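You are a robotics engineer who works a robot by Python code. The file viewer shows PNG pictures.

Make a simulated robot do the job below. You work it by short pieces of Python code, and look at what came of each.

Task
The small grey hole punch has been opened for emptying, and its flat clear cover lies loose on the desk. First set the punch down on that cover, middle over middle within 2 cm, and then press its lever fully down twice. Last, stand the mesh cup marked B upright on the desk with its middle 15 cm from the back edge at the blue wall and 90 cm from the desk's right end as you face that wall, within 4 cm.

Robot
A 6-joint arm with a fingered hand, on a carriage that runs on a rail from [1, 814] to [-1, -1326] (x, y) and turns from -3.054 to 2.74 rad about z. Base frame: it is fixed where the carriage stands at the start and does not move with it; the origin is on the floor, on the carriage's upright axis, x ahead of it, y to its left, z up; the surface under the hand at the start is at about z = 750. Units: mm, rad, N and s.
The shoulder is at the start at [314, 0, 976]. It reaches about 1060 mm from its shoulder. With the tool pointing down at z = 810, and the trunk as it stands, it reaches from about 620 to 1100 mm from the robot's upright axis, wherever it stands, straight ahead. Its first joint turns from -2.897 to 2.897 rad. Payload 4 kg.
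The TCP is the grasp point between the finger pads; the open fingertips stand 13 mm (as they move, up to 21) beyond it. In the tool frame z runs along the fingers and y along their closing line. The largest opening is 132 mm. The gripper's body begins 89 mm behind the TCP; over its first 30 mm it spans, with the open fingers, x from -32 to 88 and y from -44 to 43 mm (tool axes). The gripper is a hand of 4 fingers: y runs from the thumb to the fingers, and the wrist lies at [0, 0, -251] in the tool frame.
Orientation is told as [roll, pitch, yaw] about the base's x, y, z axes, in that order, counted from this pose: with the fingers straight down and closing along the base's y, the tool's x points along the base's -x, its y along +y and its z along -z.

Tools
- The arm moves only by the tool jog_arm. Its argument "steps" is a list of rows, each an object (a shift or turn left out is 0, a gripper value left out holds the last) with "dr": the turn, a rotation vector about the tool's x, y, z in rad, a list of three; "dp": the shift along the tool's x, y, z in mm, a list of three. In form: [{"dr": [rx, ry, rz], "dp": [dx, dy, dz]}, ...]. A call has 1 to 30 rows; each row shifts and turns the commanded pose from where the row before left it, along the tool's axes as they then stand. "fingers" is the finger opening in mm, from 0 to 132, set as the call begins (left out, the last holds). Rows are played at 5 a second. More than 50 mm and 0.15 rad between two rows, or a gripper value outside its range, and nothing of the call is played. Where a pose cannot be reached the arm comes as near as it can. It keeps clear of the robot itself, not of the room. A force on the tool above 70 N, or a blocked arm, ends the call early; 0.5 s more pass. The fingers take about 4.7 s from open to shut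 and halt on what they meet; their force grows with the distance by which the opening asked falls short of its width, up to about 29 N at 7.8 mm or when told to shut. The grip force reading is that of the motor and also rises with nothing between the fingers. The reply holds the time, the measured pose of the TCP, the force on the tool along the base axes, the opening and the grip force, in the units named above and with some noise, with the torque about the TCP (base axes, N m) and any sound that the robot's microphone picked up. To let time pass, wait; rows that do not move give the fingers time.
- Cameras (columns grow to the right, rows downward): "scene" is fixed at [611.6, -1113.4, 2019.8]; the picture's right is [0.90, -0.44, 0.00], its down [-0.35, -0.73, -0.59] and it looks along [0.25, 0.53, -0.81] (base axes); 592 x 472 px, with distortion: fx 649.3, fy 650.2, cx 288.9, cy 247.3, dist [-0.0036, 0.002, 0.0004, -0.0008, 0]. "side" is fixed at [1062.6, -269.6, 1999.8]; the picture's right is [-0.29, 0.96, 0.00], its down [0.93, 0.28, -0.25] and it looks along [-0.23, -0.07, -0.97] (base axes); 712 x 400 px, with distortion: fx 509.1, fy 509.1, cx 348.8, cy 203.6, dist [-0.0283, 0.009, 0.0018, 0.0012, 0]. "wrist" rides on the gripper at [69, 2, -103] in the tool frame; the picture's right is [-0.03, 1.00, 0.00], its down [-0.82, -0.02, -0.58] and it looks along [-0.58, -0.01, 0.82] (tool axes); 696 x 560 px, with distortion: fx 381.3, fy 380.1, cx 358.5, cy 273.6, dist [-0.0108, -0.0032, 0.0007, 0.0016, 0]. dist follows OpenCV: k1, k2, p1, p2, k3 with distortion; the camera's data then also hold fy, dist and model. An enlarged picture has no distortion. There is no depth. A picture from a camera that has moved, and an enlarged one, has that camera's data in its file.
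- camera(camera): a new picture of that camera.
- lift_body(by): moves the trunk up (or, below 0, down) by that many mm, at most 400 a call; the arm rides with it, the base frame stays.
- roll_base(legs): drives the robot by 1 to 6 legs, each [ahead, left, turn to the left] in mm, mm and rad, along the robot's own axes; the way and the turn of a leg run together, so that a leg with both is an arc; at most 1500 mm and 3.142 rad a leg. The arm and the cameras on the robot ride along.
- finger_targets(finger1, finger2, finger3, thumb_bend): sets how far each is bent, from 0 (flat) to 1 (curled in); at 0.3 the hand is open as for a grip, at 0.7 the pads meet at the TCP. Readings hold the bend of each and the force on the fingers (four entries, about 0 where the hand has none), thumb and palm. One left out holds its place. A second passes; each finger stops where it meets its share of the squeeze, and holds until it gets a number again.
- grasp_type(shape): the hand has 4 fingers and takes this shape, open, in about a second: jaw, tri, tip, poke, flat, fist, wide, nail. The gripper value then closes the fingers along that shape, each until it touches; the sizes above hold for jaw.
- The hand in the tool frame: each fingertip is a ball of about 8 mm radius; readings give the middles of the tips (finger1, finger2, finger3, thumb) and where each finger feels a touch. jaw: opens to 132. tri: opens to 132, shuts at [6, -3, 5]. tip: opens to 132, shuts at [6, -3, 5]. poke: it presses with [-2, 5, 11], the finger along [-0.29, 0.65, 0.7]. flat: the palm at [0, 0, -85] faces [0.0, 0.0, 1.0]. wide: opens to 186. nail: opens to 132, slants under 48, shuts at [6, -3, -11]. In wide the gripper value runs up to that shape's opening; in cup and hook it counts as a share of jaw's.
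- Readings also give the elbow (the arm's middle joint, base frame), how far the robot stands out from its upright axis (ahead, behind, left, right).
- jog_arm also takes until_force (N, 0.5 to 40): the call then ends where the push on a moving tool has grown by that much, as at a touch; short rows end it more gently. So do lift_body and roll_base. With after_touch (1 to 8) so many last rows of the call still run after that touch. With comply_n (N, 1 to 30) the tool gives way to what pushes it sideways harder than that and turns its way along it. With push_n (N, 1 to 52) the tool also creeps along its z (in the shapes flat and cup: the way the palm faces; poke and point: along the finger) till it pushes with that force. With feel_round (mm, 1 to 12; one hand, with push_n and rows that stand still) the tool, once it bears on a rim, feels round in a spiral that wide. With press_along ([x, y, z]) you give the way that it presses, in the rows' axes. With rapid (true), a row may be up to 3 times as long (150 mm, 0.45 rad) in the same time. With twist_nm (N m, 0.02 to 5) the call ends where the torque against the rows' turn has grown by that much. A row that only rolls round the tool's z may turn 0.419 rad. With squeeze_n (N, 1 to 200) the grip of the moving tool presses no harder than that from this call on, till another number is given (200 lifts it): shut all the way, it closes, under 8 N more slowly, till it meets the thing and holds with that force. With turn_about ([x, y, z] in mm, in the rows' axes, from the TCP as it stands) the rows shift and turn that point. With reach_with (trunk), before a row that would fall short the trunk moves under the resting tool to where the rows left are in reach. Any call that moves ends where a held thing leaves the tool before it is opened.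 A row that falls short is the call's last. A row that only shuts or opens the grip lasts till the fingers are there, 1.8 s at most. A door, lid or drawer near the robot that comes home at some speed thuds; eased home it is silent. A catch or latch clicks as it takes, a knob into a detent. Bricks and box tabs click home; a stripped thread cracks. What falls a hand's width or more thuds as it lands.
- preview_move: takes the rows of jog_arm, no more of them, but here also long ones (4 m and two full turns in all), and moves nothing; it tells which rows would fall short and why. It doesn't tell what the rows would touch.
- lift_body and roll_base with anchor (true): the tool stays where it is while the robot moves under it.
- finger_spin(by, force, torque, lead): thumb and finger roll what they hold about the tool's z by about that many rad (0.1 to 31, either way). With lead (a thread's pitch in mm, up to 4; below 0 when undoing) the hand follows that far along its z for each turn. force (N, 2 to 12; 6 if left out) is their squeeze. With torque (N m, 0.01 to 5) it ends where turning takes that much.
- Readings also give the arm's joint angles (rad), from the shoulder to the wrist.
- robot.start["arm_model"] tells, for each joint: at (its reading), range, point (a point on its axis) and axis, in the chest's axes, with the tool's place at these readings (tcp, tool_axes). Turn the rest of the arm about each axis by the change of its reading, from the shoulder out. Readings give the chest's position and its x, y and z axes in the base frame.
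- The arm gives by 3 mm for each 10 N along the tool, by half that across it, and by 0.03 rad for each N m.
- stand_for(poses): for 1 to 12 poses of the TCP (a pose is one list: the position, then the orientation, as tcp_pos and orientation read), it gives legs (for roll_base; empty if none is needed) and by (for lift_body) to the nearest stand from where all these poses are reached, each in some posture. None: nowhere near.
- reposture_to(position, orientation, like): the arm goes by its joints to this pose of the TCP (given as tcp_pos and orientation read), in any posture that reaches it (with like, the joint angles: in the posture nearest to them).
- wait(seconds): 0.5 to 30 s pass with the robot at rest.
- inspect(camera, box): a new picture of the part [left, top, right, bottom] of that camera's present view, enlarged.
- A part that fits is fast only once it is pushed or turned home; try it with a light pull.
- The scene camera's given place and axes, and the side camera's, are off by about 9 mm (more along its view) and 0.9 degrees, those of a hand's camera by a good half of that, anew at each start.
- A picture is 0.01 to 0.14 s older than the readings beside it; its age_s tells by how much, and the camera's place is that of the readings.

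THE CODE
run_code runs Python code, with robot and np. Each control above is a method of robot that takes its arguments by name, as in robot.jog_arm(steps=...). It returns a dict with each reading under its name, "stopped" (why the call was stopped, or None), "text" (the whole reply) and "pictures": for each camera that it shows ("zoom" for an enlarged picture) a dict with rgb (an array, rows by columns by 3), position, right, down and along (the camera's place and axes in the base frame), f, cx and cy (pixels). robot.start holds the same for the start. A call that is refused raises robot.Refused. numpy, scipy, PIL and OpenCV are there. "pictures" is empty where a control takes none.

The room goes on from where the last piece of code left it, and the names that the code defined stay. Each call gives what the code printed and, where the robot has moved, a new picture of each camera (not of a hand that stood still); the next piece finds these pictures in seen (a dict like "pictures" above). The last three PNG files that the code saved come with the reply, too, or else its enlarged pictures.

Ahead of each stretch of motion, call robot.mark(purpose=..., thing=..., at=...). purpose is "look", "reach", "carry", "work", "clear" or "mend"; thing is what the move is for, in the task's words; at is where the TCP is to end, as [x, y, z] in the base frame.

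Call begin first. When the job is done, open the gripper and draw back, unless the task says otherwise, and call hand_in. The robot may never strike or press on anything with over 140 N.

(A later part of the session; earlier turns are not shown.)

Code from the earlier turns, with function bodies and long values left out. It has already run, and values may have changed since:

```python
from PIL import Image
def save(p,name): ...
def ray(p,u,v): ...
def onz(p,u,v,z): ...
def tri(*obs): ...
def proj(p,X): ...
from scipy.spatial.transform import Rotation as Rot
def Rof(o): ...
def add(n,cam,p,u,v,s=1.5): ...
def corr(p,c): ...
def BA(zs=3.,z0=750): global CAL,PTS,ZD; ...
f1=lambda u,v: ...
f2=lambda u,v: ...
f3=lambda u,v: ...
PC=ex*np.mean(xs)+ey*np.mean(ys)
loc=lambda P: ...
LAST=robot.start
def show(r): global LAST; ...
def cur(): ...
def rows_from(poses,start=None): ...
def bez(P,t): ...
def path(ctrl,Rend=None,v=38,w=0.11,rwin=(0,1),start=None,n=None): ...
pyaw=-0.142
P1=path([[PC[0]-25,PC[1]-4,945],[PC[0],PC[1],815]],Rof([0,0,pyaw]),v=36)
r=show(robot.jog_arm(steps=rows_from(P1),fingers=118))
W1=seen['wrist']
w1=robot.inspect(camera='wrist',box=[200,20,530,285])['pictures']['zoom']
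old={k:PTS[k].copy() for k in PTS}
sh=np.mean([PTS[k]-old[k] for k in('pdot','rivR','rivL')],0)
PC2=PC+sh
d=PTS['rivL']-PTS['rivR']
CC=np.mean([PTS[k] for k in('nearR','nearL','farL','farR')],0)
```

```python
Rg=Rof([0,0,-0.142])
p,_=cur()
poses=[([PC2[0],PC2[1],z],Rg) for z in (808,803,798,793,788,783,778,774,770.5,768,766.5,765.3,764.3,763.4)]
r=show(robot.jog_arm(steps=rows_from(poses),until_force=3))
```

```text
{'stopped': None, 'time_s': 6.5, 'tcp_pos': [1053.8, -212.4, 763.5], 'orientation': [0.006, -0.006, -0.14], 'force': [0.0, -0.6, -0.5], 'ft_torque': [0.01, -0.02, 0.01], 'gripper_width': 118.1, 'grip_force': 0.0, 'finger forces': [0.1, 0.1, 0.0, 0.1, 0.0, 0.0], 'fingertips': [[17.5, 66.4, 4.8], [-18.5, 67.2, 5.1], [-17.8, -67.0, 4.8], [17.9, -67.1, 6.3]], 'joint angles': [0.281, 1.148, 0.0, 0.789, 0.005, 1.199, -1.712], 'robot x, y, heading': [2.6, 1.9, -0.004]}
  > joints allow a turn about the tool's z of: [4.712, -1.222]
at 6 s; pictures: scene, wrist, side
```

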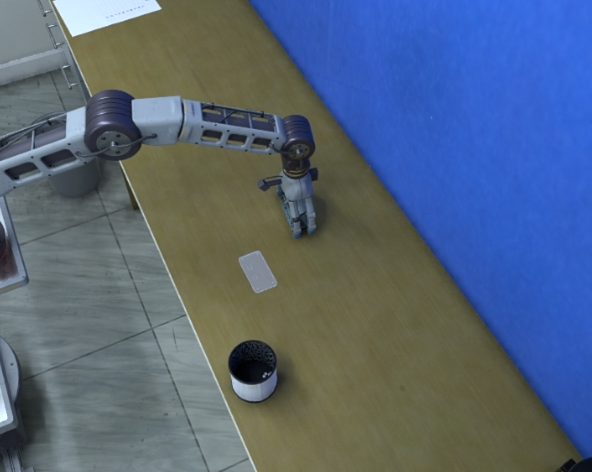

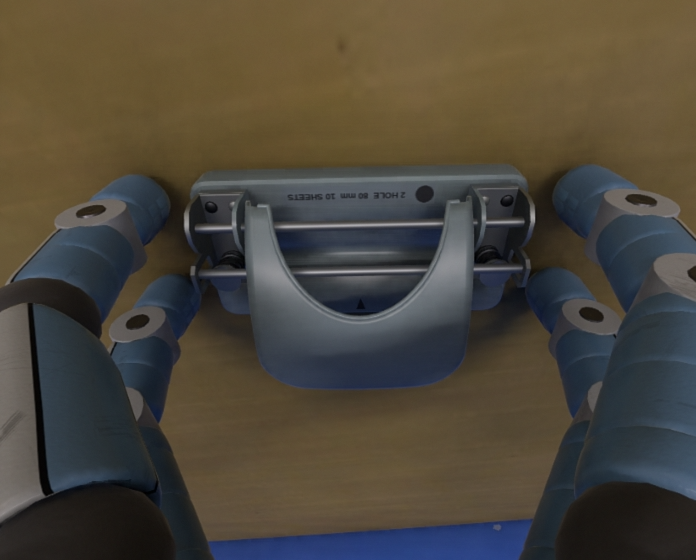

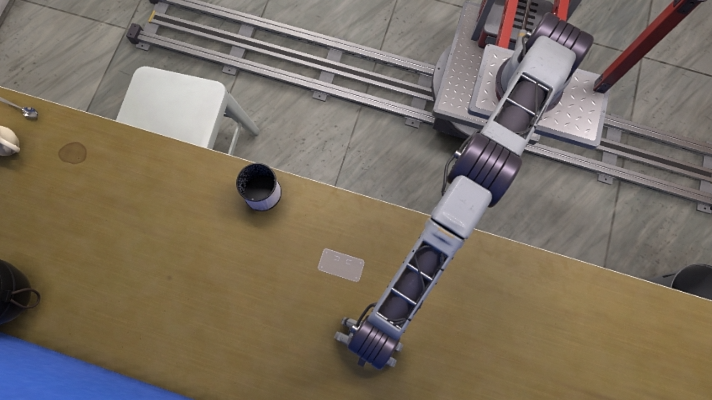

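```python
w2=robot.inspect(camera='wrist',box=[160,20,560,342])['pictures']['zoom']; save(w2,'z1.png')
for n in('pdot','rivR','rivL','spot3'): print(n,proj(corr(w2,CAL['wrist']),PTS[n]))
s2=robot.inspect(camera='scene',box=[260,184,340,248])['pictures']['zoom']; save(s2,'z2.png')
```

```text
pdot [457.3 307.1]
rivR [ 86.5 330.2]
rivL [600.1 319.6]
spot3 [311.7  47.8]
at 6 s; pictures: z1.png, z2.png
```

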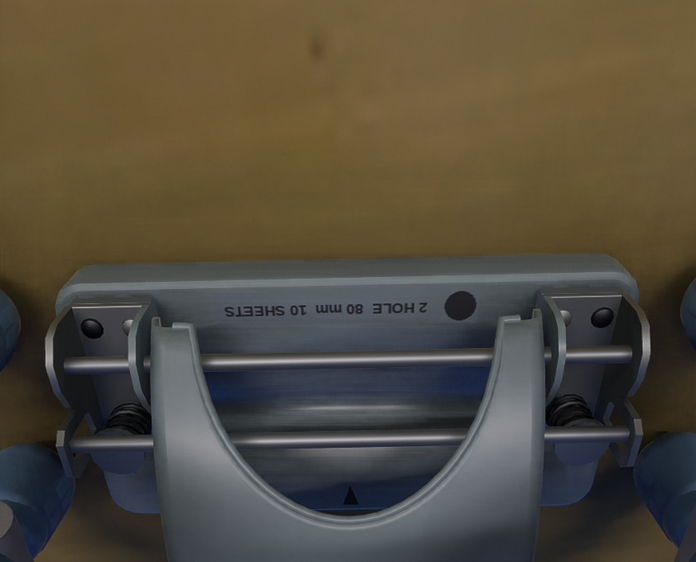

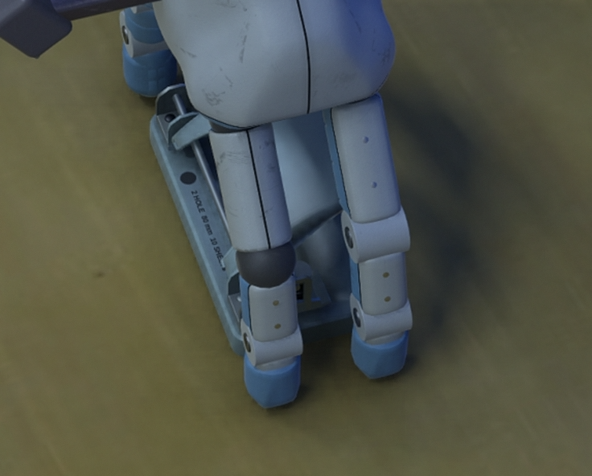

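```python
add('pdot','wrist',w2,460,305.5,3);add('rivR','wrist',w2,91.5,329,3);add('rivL','wrist',w2,602,317,3);add('spot3','wrist',w2,316,45,4)
r=show(robot.jog_arm(steps=[{}],fingers=90,squeeze_n=18))
print(r['text'])
```

```text
{'stopped': None, 'time_s': 7.8, 'tcp_pos': [1054.7, -212.3, 765.2], 'orientation': [0.006, -0.006, -0.14], 'force': [-1.4, 0.2, 0.0], 'ft_torque': [-0.02, -0.01, -0.05], 'gripper_width': 98.3, 'grip_force': 18.0, 'finger forces': [14.8, 14.6, 16.1, 0.1, 12.8, 0.0], 'fingertips': [[17.9, 55.7, 6.4], [-18.4, 55.8, 6.4], [-18.1, -56.6, 4.6], [18.3, -57.2, 6.6]], 'joint angles': [0.281, 1.148, 0.0, 0.789, 0.005, 1.199, -1.712], 'robot x, y, heading': [2.6, 1.9, -0.004]}
  > mean force: [0.0, 0.13, 0.23]
  > touch: [[18.3, 51.0, 5.9], [-17.5, 51.6, 6.0], [-17.8, -51.8, 6.8], [17.7, -51.6, 5.5]]
  > joints allow a turn about the tool's z of: [4.712, -1.222]
time_s: 7.8
tcp_pos: [1054.7, -212.3, 765.2]
orientation: [0.006, -0.006, -0.14]
force: [-1.4, 0.2, 0.0]
mean force: [0.0, 0.13, 0.23]
ft_torque: [-0.02, -0.01, -0.05]
gripper_width: 98.3
grip_force: 18.0
shape: jaw
bend: [0.41, 0.41, 0.4, 0.39]
finger forces: [14.8, 14.6, 16.1, 0.1, 12.8, 0.0]
fingertips: [[17.9, 55.7, 6.4], [-18.4, 55.8, 6.4], [-18.1, -56.6, 4.6], [18.3, -57.2, 6.6]]
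touch: [[18.3, 51.0, 5.9], [-17.5, 51.6, 6.0], [-17.8, -51.8, 6.8], [17.7, -51.6, 5.5]]
joint angles: [0.281, 1.148, 0.0, 0.789, 0.005, 1.199, -1.712]
elbow: [703.3, -112.0, 1115.5]
joints allow a turn about the tool's z of: [4.712, -1.222]
trunk travel left (down, up): [-290.0, 338.0]
robot x, y, heading: [2.6, 1.9, -0.004]
stands out: [1104.0, 300.0, 1044.0, 1557.0]
chest position: [314.5, -0.6, 975.3]
chest axes: [[1.0, 0.0, 0.0], [0.0, 1.0, 0.0], [0.0, 0.0, 1.0]]
at 8 s; pictures: scene, wrist, side
```

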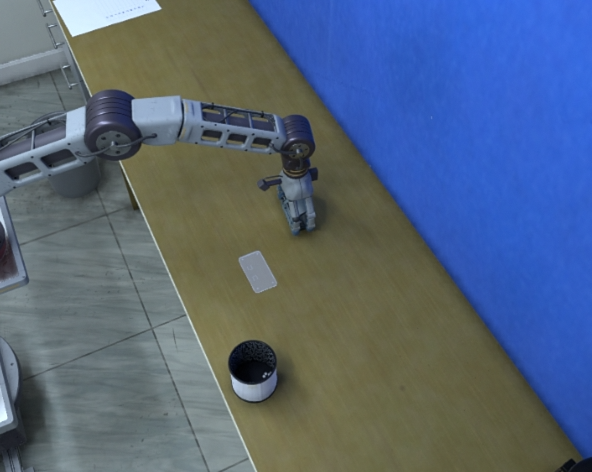

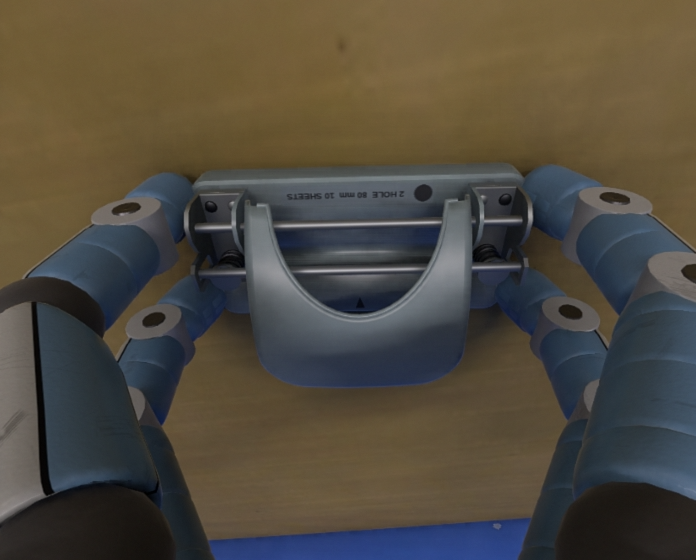

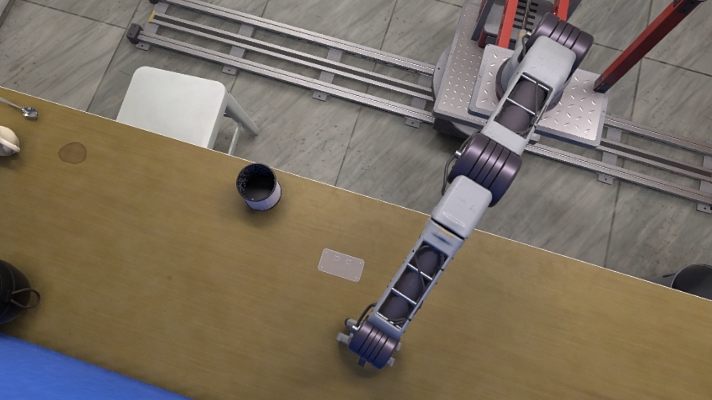

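```python
robot.mark(purpose='carry',thing='small grey hole punch',at=[float(CC[0]),float(CC[1]),768.5])
st_=(np.array([1054.2,-212.3,764.3]),Rof([0.003,-0.003,-0.141]))
Rc=Rof([0,0,-0.003])
P2=path([[1054,-212.3,825],[CC[0],CC[1],835],[CC[0],CC[1],785]],Rc,v=24,start=st_)
r=show(robot.jog_arm(steps=rows_from(P2,st_)))
```

```text
{'stopped': None, 'time_s': 10.6, 'tcp_pos': [897.0, -325.7, 785.1], 'orientation': [0.0, 0.003, -0.007], 'force': [-0.4, -0.4, -1.9], 'ft_torque': [-0.04, 0.0, 0.03], 'gripper_width': 97.8, 'grip_force': 17.9, 'finger forces': [14.5, 14.0, 15.9, 0.1, 12.9, 0.0], 'fingertips': [[17.9, 55.7, 6.4], [-18.4, 55.8, 6.4], [-18.1, -56.6, 4.6], [18.3, -57.2, 6.6]], 'joint angles': [0.51, 0.841, 0.0, 1.368, -0.002, 0.932, -2.073], 'robot x, y, heading': [2.6, 1.9, -0.004]}
  > touch: [[19.2, 51.8, 5.8], [-17.8, 50.4, 6.5], [-18.4, -51.4, 7.3], [18.4, -50.5, 5.7]]
  > joints allow a turn about the tool's z of: [5.061, -0.873]
at 11 s; pictures: scene, wrist, side
```

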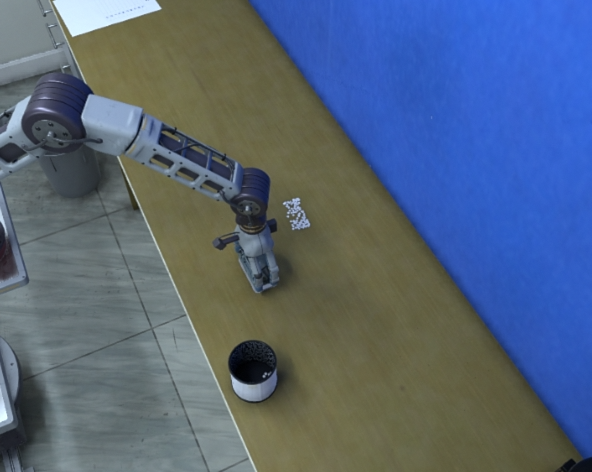

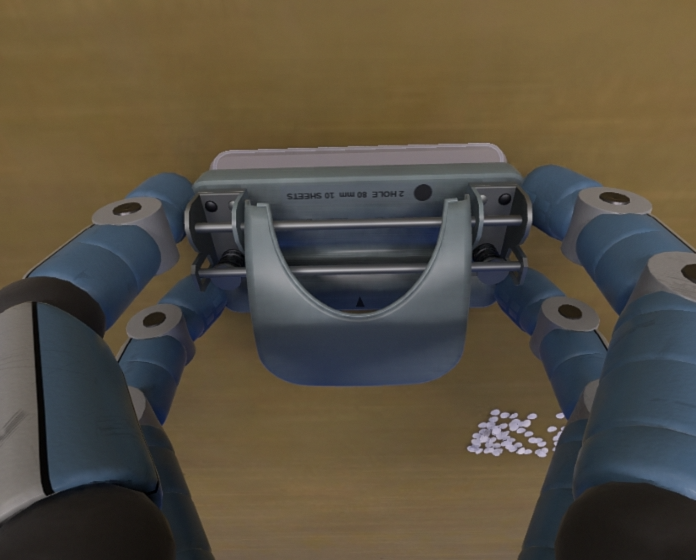

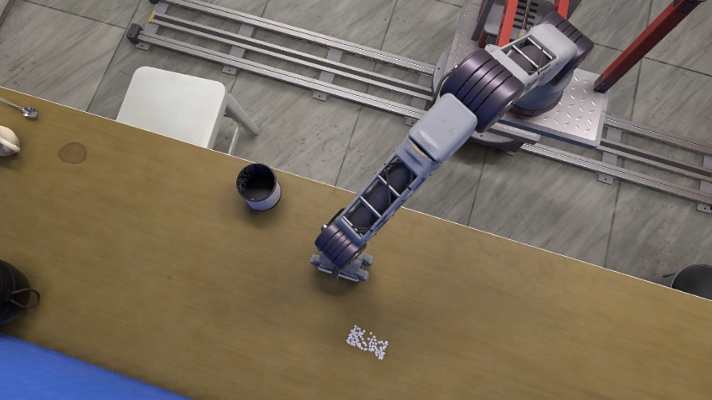

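```python
W=corr(seen['wrist'],CAL['wrist'])
print(onz(W,226,151,754),onz(W,490,144,754),onz(W,212,165,754),onz(W,506,160,754),CC)
a=robot.inspect(camera='side',box=[310,308,430,376])['pictures']['zoom']; save(a,'z1.png')
b=robot.inspect(camera='scene',box=[218,238,298,302])['pictures']['zoom']; save(b,'z2.png')
```

```text
[ 869.  -372.5  754. ] [ 869.4 -281.9  754. ] [ 873.8 -378.5  754. ] [ 875.1 -275.3  754. ] [ 898.2 -326.8  754.1]
at 11 s; pictures: z1.png, z2.png
```

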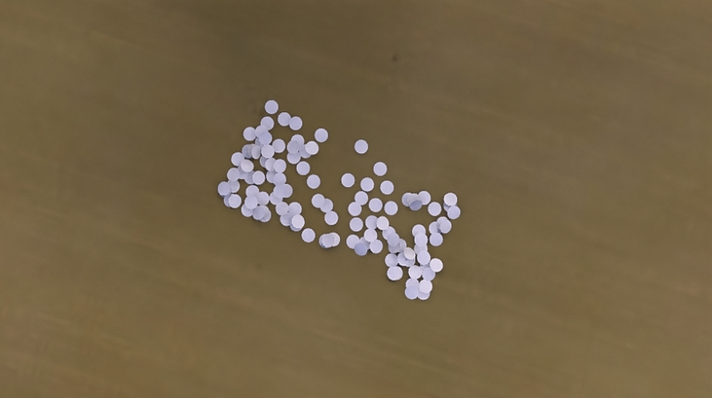

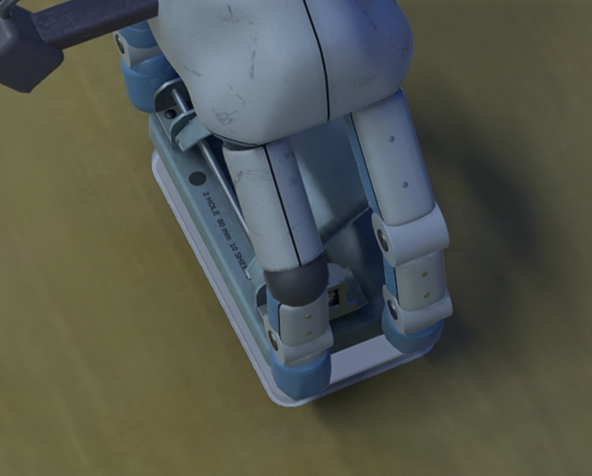

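```python
st_=(np.array([897.4,-326.0,785.1]),Rof([0,0.003,-0.007]))
poses=[([898.3,-326.9,z],Rc) for z in (780.5,776.5,773.5,771.3,769.8,768.7,767.7,766.7,765.7,764.7)]
r=show(robot.jog_arm(steps=rows_from(poses,st_),until_force=3))
```

```text
{'stopped': "stopped in row 7: the force on the tool changed by as much as was asked; the commanded pose now lies on the row's line, as far along as the tool got", 'time_s': 12.6, 'tcp_pos': [897.7, -328.4, 771.3], 'orientation': [0.0, 0.002, -0.007], 'force': [0.3, 0.7, -0.4], 'ft_torque': [0.05, -0.04, 0.03], 'gripper_width': 97.8, 'grip_force': 17.9, 'finger forces': [14.7, 15.0, 16.4, 0.1, 13.1, 0.0], 'fingertips': [[17.9, 55.7, 6.4], [-18.4, 55.8, 6.4], [-18.1, -56.6, 4.6], [18.3, -57.2, 6.6]], 'joint angles': [0.511, 0.864, 0.0, 1.367, 0.0, 0.911, -2.075], 'robot x, y, heading': [2.6, 1.9, -0.004]}
  > touch: [[17.9, 51.0, 5.6], [-18.1, 50.7, 5.5], [-18.8, -52.0, 5.9], [17.5, -51.4, 6.7]]
  > joints allow a turn about the tool's z of: [5.061, -0.873]
  > stopped in row 7: the force on the tool changed by as much as was asked; the commanded pose now lies on the row's line, as far along as the tool got
at 13 s; pictures: scene, wrist, side
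```

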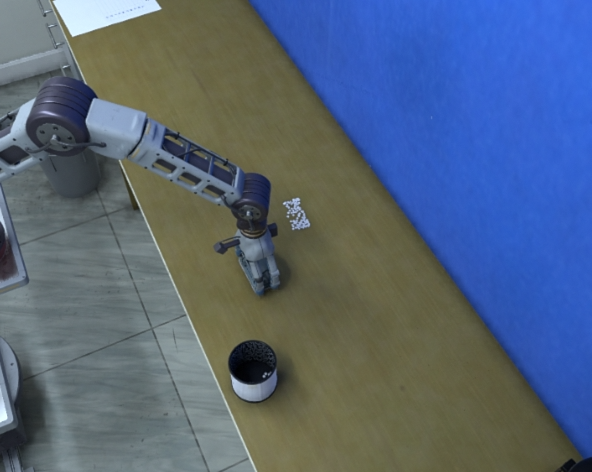

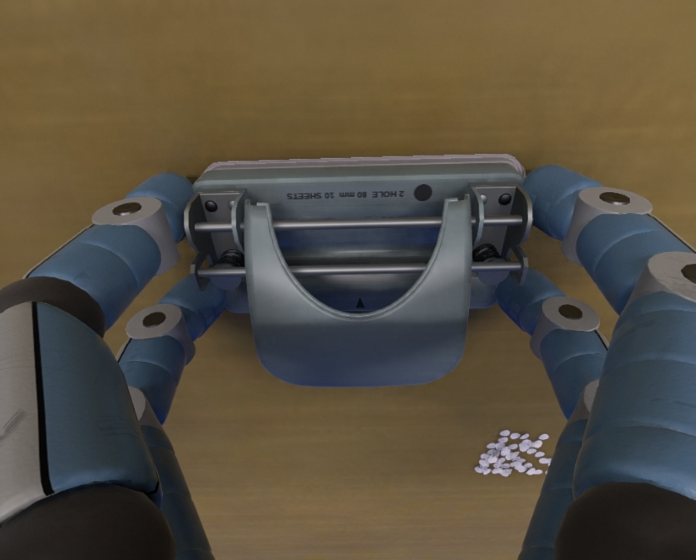

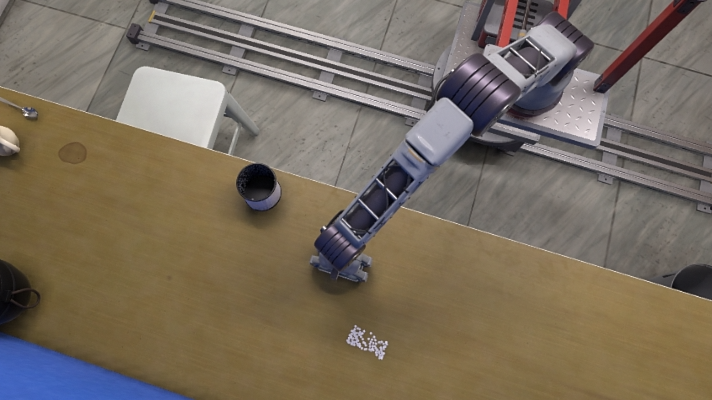

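```python
b=robot.inspect(camera='scene',box=[218,238,298,302])['pictures']['zoom']; save(b,'z1.png')
a=robot.inspect(camera='wrist',box=[170,100,550,405])['pictures']['zoom']; save(a,'z2.png')
AM=robot.start['arm_model']
def fk(q):
    R=np.eye(3); t=np.zeros(3)
    for a0,a,pt,ax in zip(AM['at'],q,AM['point'],AM['axis']):
        Q=Rot.from_rotvec(np.array(ax)*(a-a0)).as_matrix(); pt=np.array(pt)
        t=t+R@(pt-Q@pt); R=R@Q
    return R@np.array(AM['tcp'])+t+np.array([314.5,-0.6,975.3])
print(fk([0.281, 1.148, 0.0, 0.789, 0.005, 1.199, -1.712]),fk(LAST['joint angles']))
```

```text
[1054.6 -213.   764.2] [ 898.8 -328.2  769.9]
at 13 s; pictures: z1.png, z2.png
```

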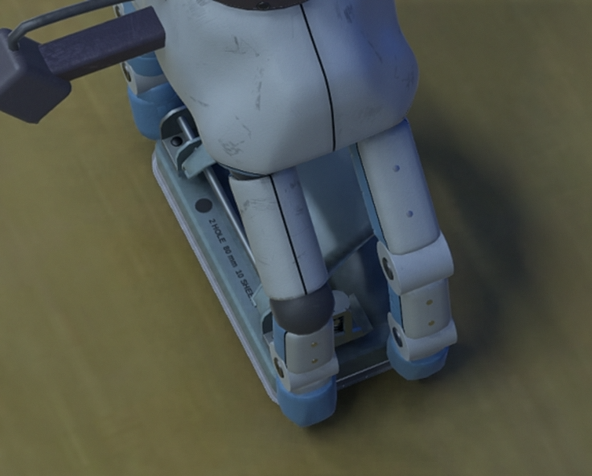

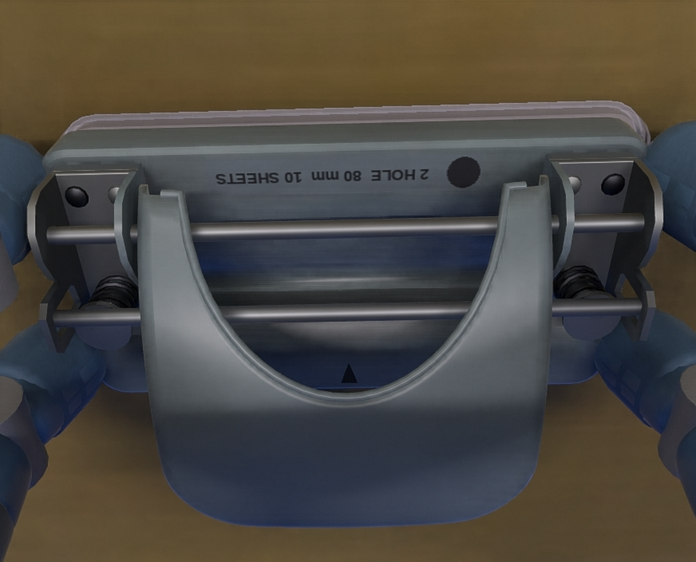

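```python
PP=np.array([898.0,-327.8,755.0])  # punch base centre, underside
robot.mark(purpose='clear',thing='small grey hole punch',at=[905.,-327.8,820.])
st_=(np.array([898.3,-327.8,770.2]),Rof([0,0.002,-0.007]))
poses=[([898.3,-327.8,780],Rc),([899,-327.8,800],Rc),([905,-327.8,819],Rc)]
r=show(robot.jog_arm(steps=[{}]+rows_from(poses,st_),fingers=114))
robot.mark(purpose='reach',thing="hole punch's lever",at=[927.,-327.8,818.])
st_=(np.array([905,-327.8,819.]),Rc)
poses=path([[920,-327.8,826],[927,-327.8,818]],Rc,start=st_,n=15)
r=show(robot.jog_arm(steps=rows_from(poses,st_)+[{}],fingers=0,squeeze_n=200))
CMD=(np.array([927,-327.8,818.]),Rc)
```

```text
{'stopped': None, 'time_s': 14.9, 'tcp_pos': [905.3, -327.0, 820.5], 'orientation': [-0.006, -0.007, 0.001], 'force': [0.1, 0.2, -0.6], 'ft_torque': [-0.01, -0.01, -0.05], 'gripper_width': 114.4, 'grip_force': 0.0, 'finger forces': [0.1, 0.0, 0.1, 0.0, 0.0, 0.0], 'fingertips': [[17.4, 65.0, 5.8], [-17.6, 63.5, 5.0], [-17.9, -64.2, 4.8], [17.0, -64.9, 5.9]], 'joint angles': [0.504, 0.81, 0.0, 1.325, -0.002, 0.997, -2.077], 'robot x, y, heading': [2.6, 1.9, -0.004]}
  > joints allow a turn about the tool's z of: [5.061, -0.873]
{'stopped': None, 'time_s': 22.3, 'tcp_pos': [925.6, -327.2, 819.3], 'orientation': [-0.006, -0.007, 0.001], 'force': [-0.6, 0.3, 0.3], 'ft_torque': [0.01, 0.02, -0.01], 'gripper_width': 0.6, 'grip_force': 2.8, 'finger forces': [0.0, 0.0, 0.0, 0.1, 0.0, 0.1], 'fingertips': [[18.0, 5.9, 5.4], [-17.5, 6.8, 5.2], [-18.4, -5.8, 3.8], [17.7, -6.6, 4.7]], 'joint angles': [0.49, 0.857, 0.0, 1.236, -0.002, 1.04, -2.063], 'robot x, y, heading': [2.6, 1.9, -0.004]}
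  > joints allow a turn about the tool's z of: [5.061, -0.873]
at 22 s; pictures: scene, wrist, side
```

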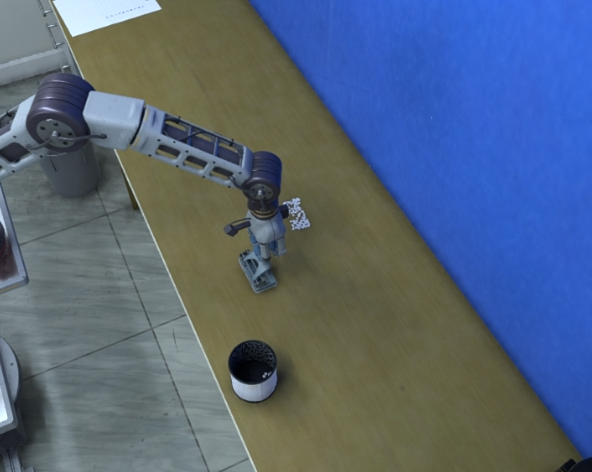

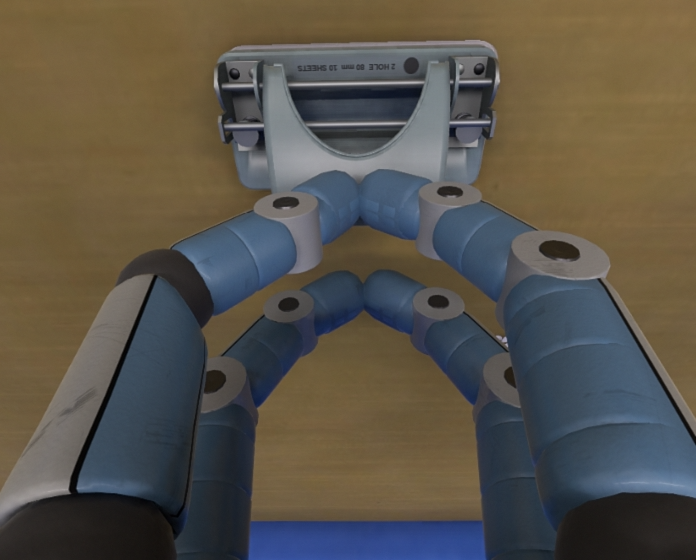

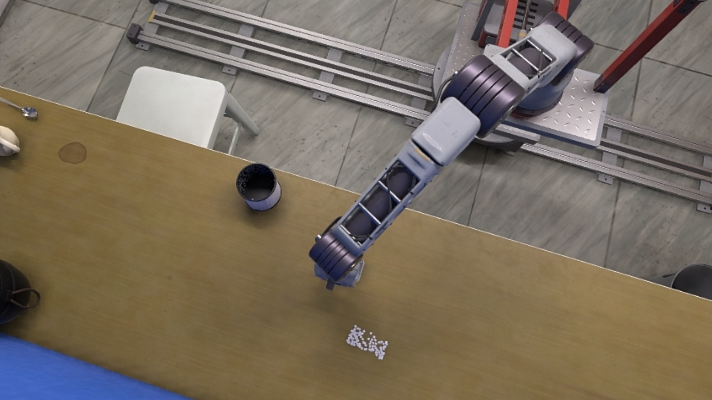

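```python
def look():
    b=robot.inspect(camera='scene',box=[218,238,298,302])['pictures']['zoom']; save(b,'z1.png')
    a=robot.inspect(camera='wrist',box=[200,10,520,267])['pictures']['zoom']; save(a,'z2.png')
    Image.fromarray(b['rgb'].astype(np.uint8)).crop((140,70,460,420)).resize((960,1050),Image.LANCZOS).save('z1.png')
    return corr(b,CAL['scene']),corr(a,CAL['wrist'])
U0=look()
print(fk(LAST['joint angles']))
```

```text
[ 927.3 -328.   818.5]
at 22 s; pictures: z2.png, z1.png
```

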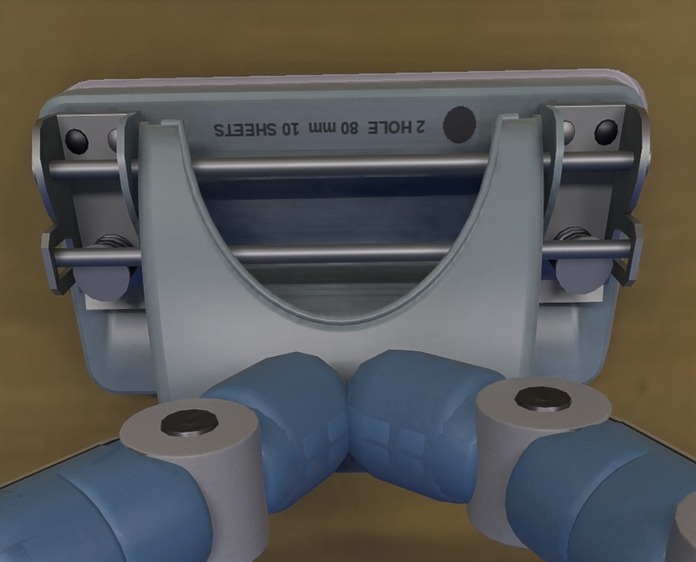

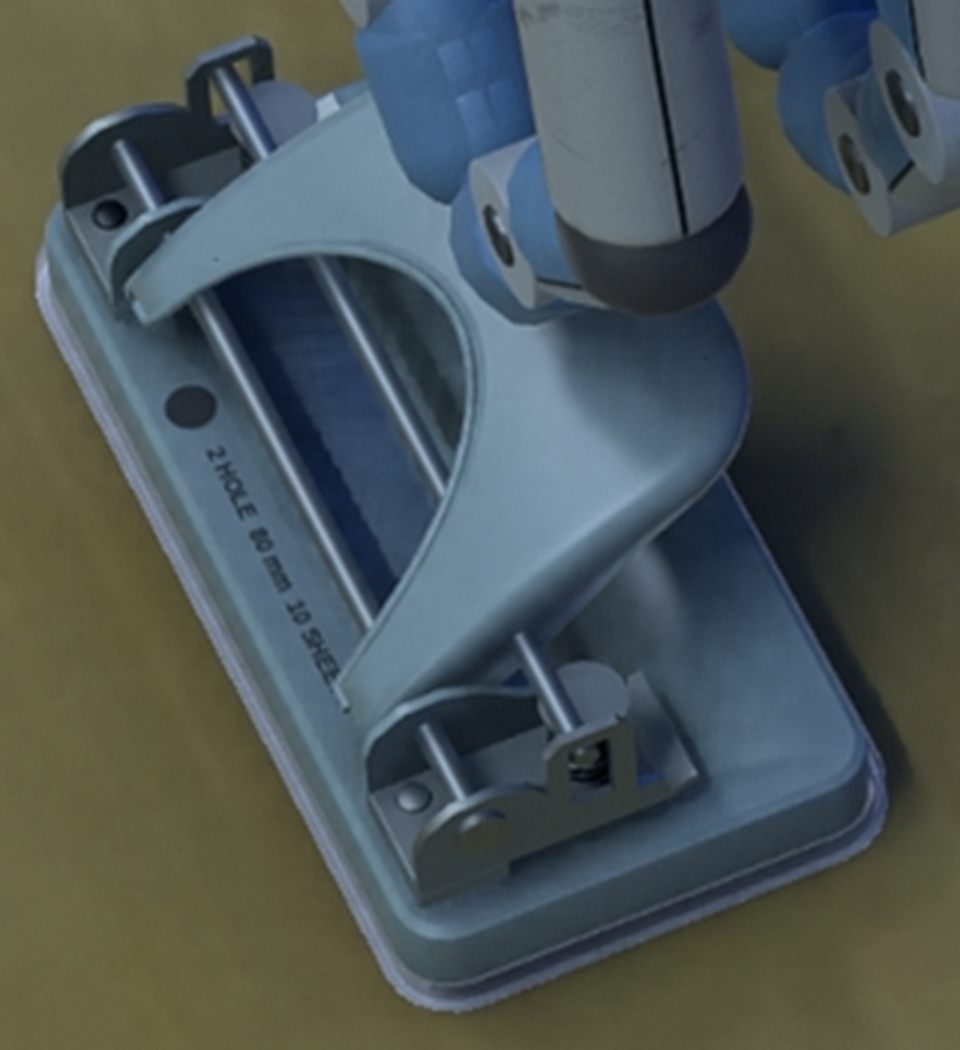

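```python
robot.mark(purpose='work',thing="hole punch's lever",at=[933.5,-327.8,786.])
def xarc(z):  # TCP x for a commanded TCP z, following the lever's arc (arm gives a little under load)
    d=np.clip((809.5-z)/1.2,0,21.5); return 927+np.sqrt(37.5**2-(21.5-d)**2)-30.7
zs=[814,810,806.5,803,799.5,796,793,790,787.5,785,783,781,779]
poses=[([xarc(z),-327.8,z],Rc) for z in zs]
r=show(robot.jog_arm(steps=rows_from(poses,CMD),until_force=25))
print(fk(LAST['joint angles']))
D1=look()
```

```text
{'stopped': "stopped in row 13: the force on the tool changed by as much as was asked; the commanded pose now lies on the row's line, as far along as the tool got", 'time_s': 25.5, 'tcp_pos': [933.1, -330.2, 798.5], 'orientation': [-0.006, 0.004, 0.002], 'force': [-2.0, -1.4, 8.8], 'ft_torque': [-0.08, 0.19, 0.04], 'gripper_width': 0.1, 'grip_force': 28.9, 'finger forces': [0.0, 0.0, 0.1, 0.1, 0.0, 0.0], 'fingertips': [[17.9, 4.9, 2.9], [-18.3, 5.6, 4.6], [-18.1, -4.2, 4.2], [19.1, -4.1, 3.6]], 'joint angles': [0.483, 0.904, 0.0, 1.201, -0.01, 1.038, -2.054], 'robot x, y, heading': [2.6, 1.9, -0.004]}
  > joints allow a turn about the tool's z of: [5.061, -0.873]
  > heard: thud
  > stopped in row 13: the force on the tool changed by as much as was asked; the commanded pose now lies on the row's line, as far along as the tool got
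[ 934.9 -328.4  797.8]
at 25 s; pictures: scene, wrist, side, z2.png, z1.png
```

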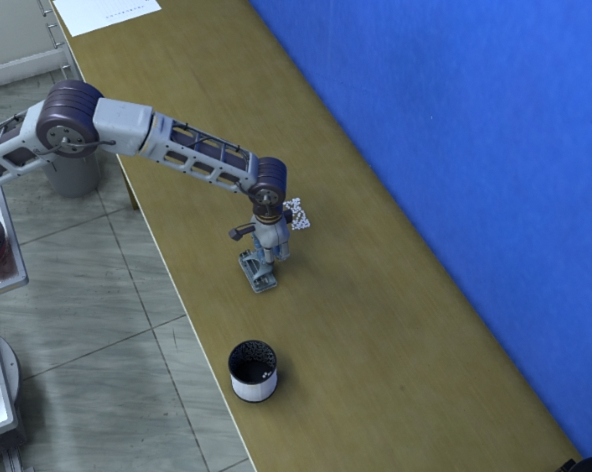

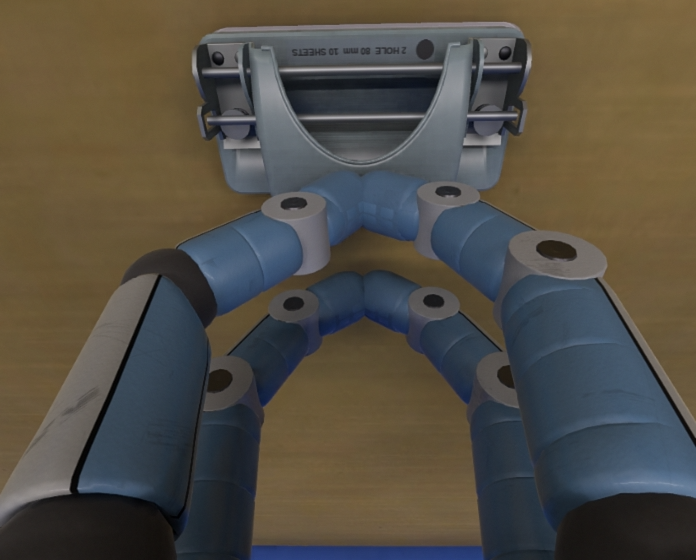

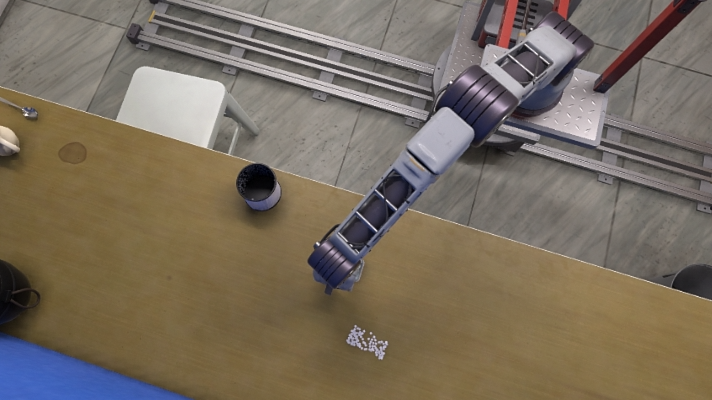

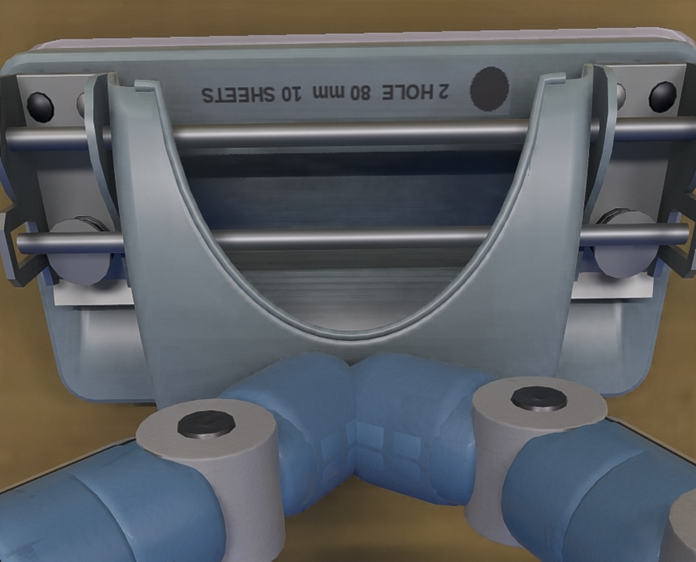

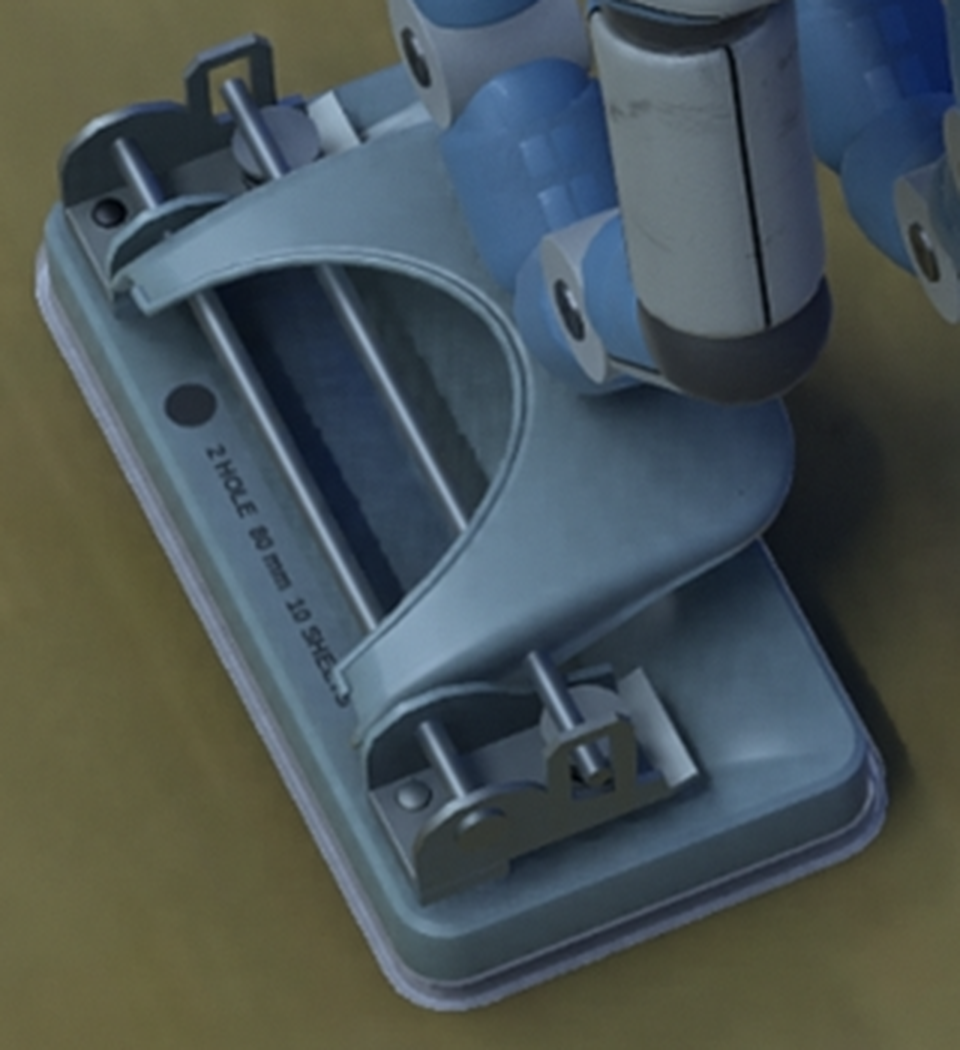

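```python
def lever(Wp,u,v,r=None):
    # the cutout's edge lies in the punch's mid plane: find hinge angle whose projection fits row v
    H=np.array([880.8,-327.8,775.4]); best=[]
    for a in np.arange(-10,60,0.1):
        P=H+r*np.array([np.cos(np.radians(a)),0,np.sin(np.radians(a))]); best.append((abs(proj(Wp,P)[1]-v),a))
    return min(best)
g=lambda p,u,v:(p,140+(u+.5)/3-.5,70+(v+.5)/3-.5)
def ony(p,u,v,y):
    o,d=ray(p,u,v); return o+d*(y-o[1])/d[1]
print('hinge end',ony(*g(U0[0],481,830),-327.8-48))
print('pdot',tri(g(U0[0],190,407),(U0[1],459,125)),tri(g(D1[0],190,405),(D1[1],489,88)))
# a speck on the lever: find y where both rays give the same radius about the hinge
Hx,Hz=880.8,775.4
for y in np.arange(-352,-335,2.):
    A=ony(*g(U0[0],707,357),y);B=ony(*g(D1[0],741,493),y)
    print(y,[(round(np.hypot(P[0]-Hx,P[2]-Hz),1),round(np.degrees(np.arctan2(P[2]-Hz,P[0]-Hx)),1)) for P in(A,B)])
```

```text
hinge end [ 880.3 -375.8  776.3]
pdot (array([ 876.8, -309.1,  766.3]), [0.5, 0.5]) (array([ 876.9, -306.8,  763.2]), [0.2, 0.2])
-352.0 [(np.float64(48.0), np.float64(40.1)), (np.float64(39.8), np.float64(5.7))]
-350.0 [(np.float64(46.6), np.float64(36.4)), (np.float64(40.4), np.float64(0.9))]
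-348.0 [(np.float64(45.5), np.float64(32.6)), (np.float64(41.3), np.float64(-3.6))]
-346.0 [(np.float64(44.6), np.float64(28.6)), (np.float64(42.4), np.float64(-8.0))]
-344.0 [(np.float64(43.8), np.float64(24.4)), (np.float64(43.8), np.float64(-12.1))]
-342.0 [(np.float64(43.4), np.float64(20.1)), (np.float64(45.4), np.float64(-15.9))]
-340.0 [(np.float64(43.2), np.float64(15.8)), (np.float64(47.2), np.float64(-19.4))]
-338.0 [(np.float64(43.2), np.float64(11.4)), (np.float64(49.1), np.float64(-22.7))]
-336.0 [(np.float64(43.5), np.float64(7.0)), (np.float64(51.2), np.float64(-25.7))]
at 25 s; pictures: none, as the robot has not moved
```

```python
def ang(Wp,vh,vc,r=26.2):
    H=onz(Wp,350,vh,775.8)
    return min((abs(proj(Wp,H+r*np.array([np.cos(np.radians(a)),0,np.sin(np.radians(a))]))[1]-vc),a) for a in np.arange(-10,60,.1)),H
print(ang(U0[1],165,321),ang(D1[1],133,336))
# lever tip corner and drive rod in the scene pictures
for nm,U,q in(('up',U0,(585,752)),('now',D1,(596,775))):
    P=ony(*g(U[0],*q),-327.8-47); print(nm,P,np.degrees(np.arctan2(P[2]-775.8,P[0]-880.5)))
for nm,U,q in(('up',U0,(443,305)),('now',D1,(505,335))):
    pass
for nm,U,w,cs in(('up',U0,(345,321),[(400,266),(430,287),(455,320),(470,365)]),('now',D1,(352,336),[(450,285),(490,315),(515,352),(522,395)])):
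    for c in cs:
        P,e=tri(g(U[0],*c),(U[1],*w)); print(nm,P,e,round(np.hypot(P[2]-775.8,P[0]-880.5),1),round(np.degrees(np.arctan2(P[2]-775.8,P[0]-880.5)),1))
```

```text
((np.float64(0.013174030026789296), np.float64(43.99999999999981)), array([ 881.4, -327.3,  775.8])) ((np.float64(0.2270667622685778), np.float64(18.799999999999898)), array([ 880.5, -326.8,  775.8]))
up [ 892.5 -374.8  781.2] 24.062545634178978
now [ 893.5 -374.8  776.1] 1.2964913373331295
up [ 894.8 -328.4  807.3] [1.0, 1.0] 34.6 65.6
up [ 897.4 -328.4  801.2] [0.4, 0.4] 30.5 56.4
up [ 899.8 -328.5  793.7] [0.5, 0.5] 26.3 42.9
up [ 901.7 -328.7  785.4] [1.3, 1.3] 23.3 24.4
now [ 900.2 -326.9  797.9] [0.5, 0.5] 29.6 48.3
now [ 903.8 -326.9  789.3] [0.1, 0.1] 26.9 30.2
now [ 906.3 -326.9  781.1] [0.1, 0.1] 26.4 11.6
now [ 907.6 -327.1  773.8] [1.2, 1.2] 27.2 -4.2
at 25 s; pictures: none, as the robot has not moved
```

```python
robot.mark(purpose='work',thing="hole punch's lever",at=[927.,-327.8,817.])
st_=(np.array([934.0,-328.2,795.5]),Rc)
poses=[([933,-328,800],Rc),([930.5,-327.8,806],Rc),([927.8,-327.8,812],Rc),([927,-327.8,817],Rc)]
r=show(robot.jog_arm(steps=rows_from(poses,st_)))
pu=fk(LAST['joint angles']); print(pu)
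U1=look()
```

```text
{'stopped': None, 'time_s': 26.6, 'tcp_pos': [925.1, -326.6, 816.0], 'orientation': [-0.004, -0.003, 0.003], 'force': [0.4, 0.1, 0.2], 'ft_torque': [0.0, 0.01, 0.02], 'gripper_width': 0.1, 'grip_force': 29.0, 'finger forces': [0.0, 0.1, 0.0, 0.0, 0.1, 0.0], 'fingertips': [[17.8, 4.0, 4.1], [-18.3, 5.6, 4.6], [-18.1, -4.2, 4.2], [19.1, -4.1, 3.6]], 'joint angles': [0.489, 0.864, 0.0, 1.234, -0.005, 1.042, -2.061], 'robot x, y, heading': [2.6, 1.9, -0.004]}
  > joints allow a turn about the tool's z of: [5.061, -0.873]
[ 926.6 -327.6  814.3]
at 27 s; pictures: scene, wrist, side, z2.png, z1.png
```

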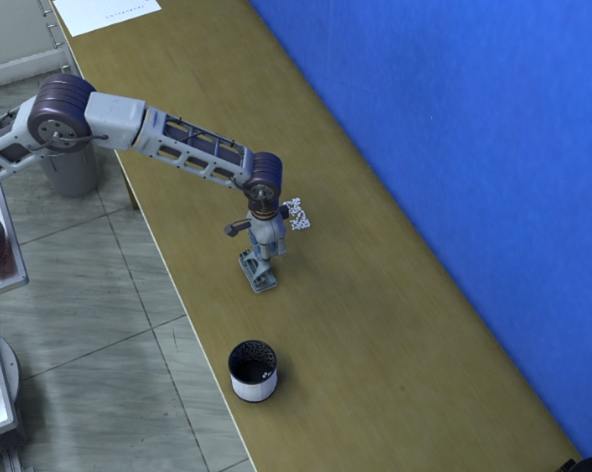

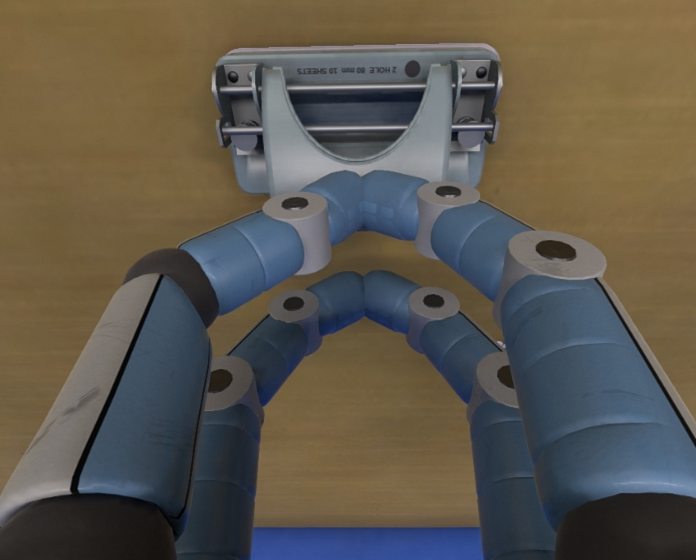

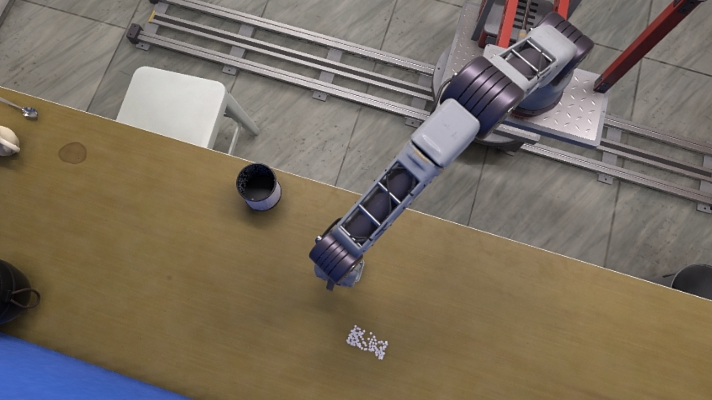

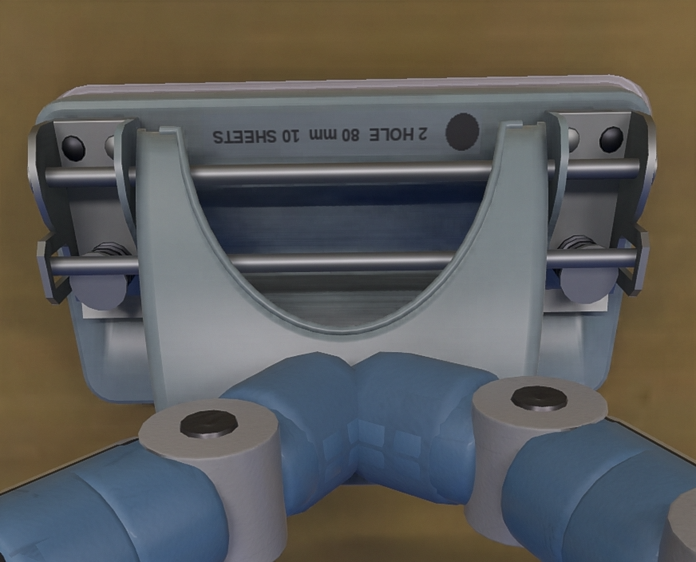

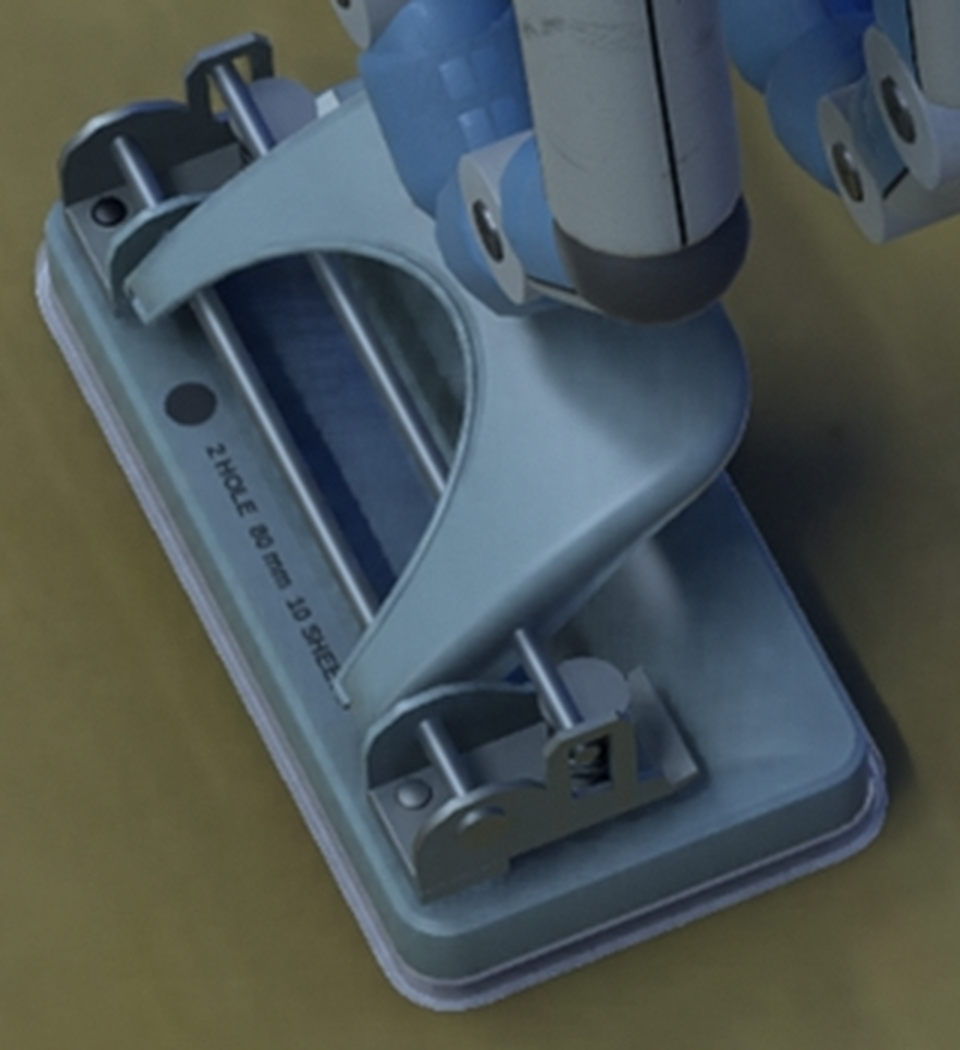

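```python
robot.mark(purpose='work',thing="hole punch's lever",at=[933.5,-327.8,790.])
st_=(np.array([926.6,-327.6,814.0]),Rc)
zs=[810,806,802,798,794.5,791.5,789,787,785.5]
poses=[([xarc(z),-327.8,z],Rc) for z in zs]
r=show(robot.jog_arm(steps=rows_from(poses,st_)))
print(fk(LAST['joint angles']))
Da=robot.inspect(camera='scene',box=[218,238,298,302])['pictures']['zoom']
if r['force'][2]<27:
    r=show(robot.jog_arm(steps=[{'dp':[0,0,1.5]},{'dp':[0,0,1.5]}]))
    print(fk(LAST['joint angles']))
Image.fromarray(Da['rgb'].astype(np.uint8)).crop((140,70,460,420)).resize((960,1050),Image.LANCZOS).save('z0.png')
D2=look()
```

```text
{'stopped': None, 'time_s': 28.6, 'tcp_pos': [933.4, -328.7, 794.7], 'orientation': [-0.003, -0.001, 0.003], 'force': [0.3, -0.9, 18.2], 'ft_torque': [0.0, 0.42, -0.05], 'gripper_width': 0.1, 'grip_force': 29.6, 'finger forces': [0.1, 0.0, 0.0, 0.1, 0.1, 0.1], 'fingertips': [[17.8, 4.0, 4.1], [-18.3, 5.6, 4.6], [-18.1, -4.2, 4.2], [17.8, -3.1, 4.0]], 'joint angles': [0.485, 0.908, 0.0, 1.203, -0.003, 1.03, -2.059], 'robot x, y, heading': [2.6, 1.9, -0.004]}
  > joints allow a turn about the tool's z of: [5.061, -0.873]
  > heard: thud
[ 935.3 -328.5  794.3]
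{'stopped': None, 'time_s': 29.1, 'tcp_pos': [933.4, -328.8, 794.5], 'orientation': [-0.003, 0.003, 0.001], 'force': [0.2, 1.4, 22.0], 'ft_torque': [0.01, 0.48, -0.02], 'gripper_width': 0.1, 'grip_force': 29.3, 'finger forces': [0.1, 0.0, 0.0, 0.0, 0.0, 0.0], 'fingertips': [[17.8, 4.0, 4.1], [-18.3, 5.6, 4.6], [-18.1, -4.2, 4.2], [17.8, -3.1, 4.0]], 'joint angles': [0.485, 0.909, 0.0, 1.199, -0.005, 1.035, -2.058], 'robot x, y, heading': [2.6, 1.9, -0.004]}
  > joints allow a turn about the tool's z of: [5.061, -0.873]
[ 935.3 -329.   795. ]
at 29 s; pictures: scene, wrist, side, z0.png, z2.png, z1.png
```

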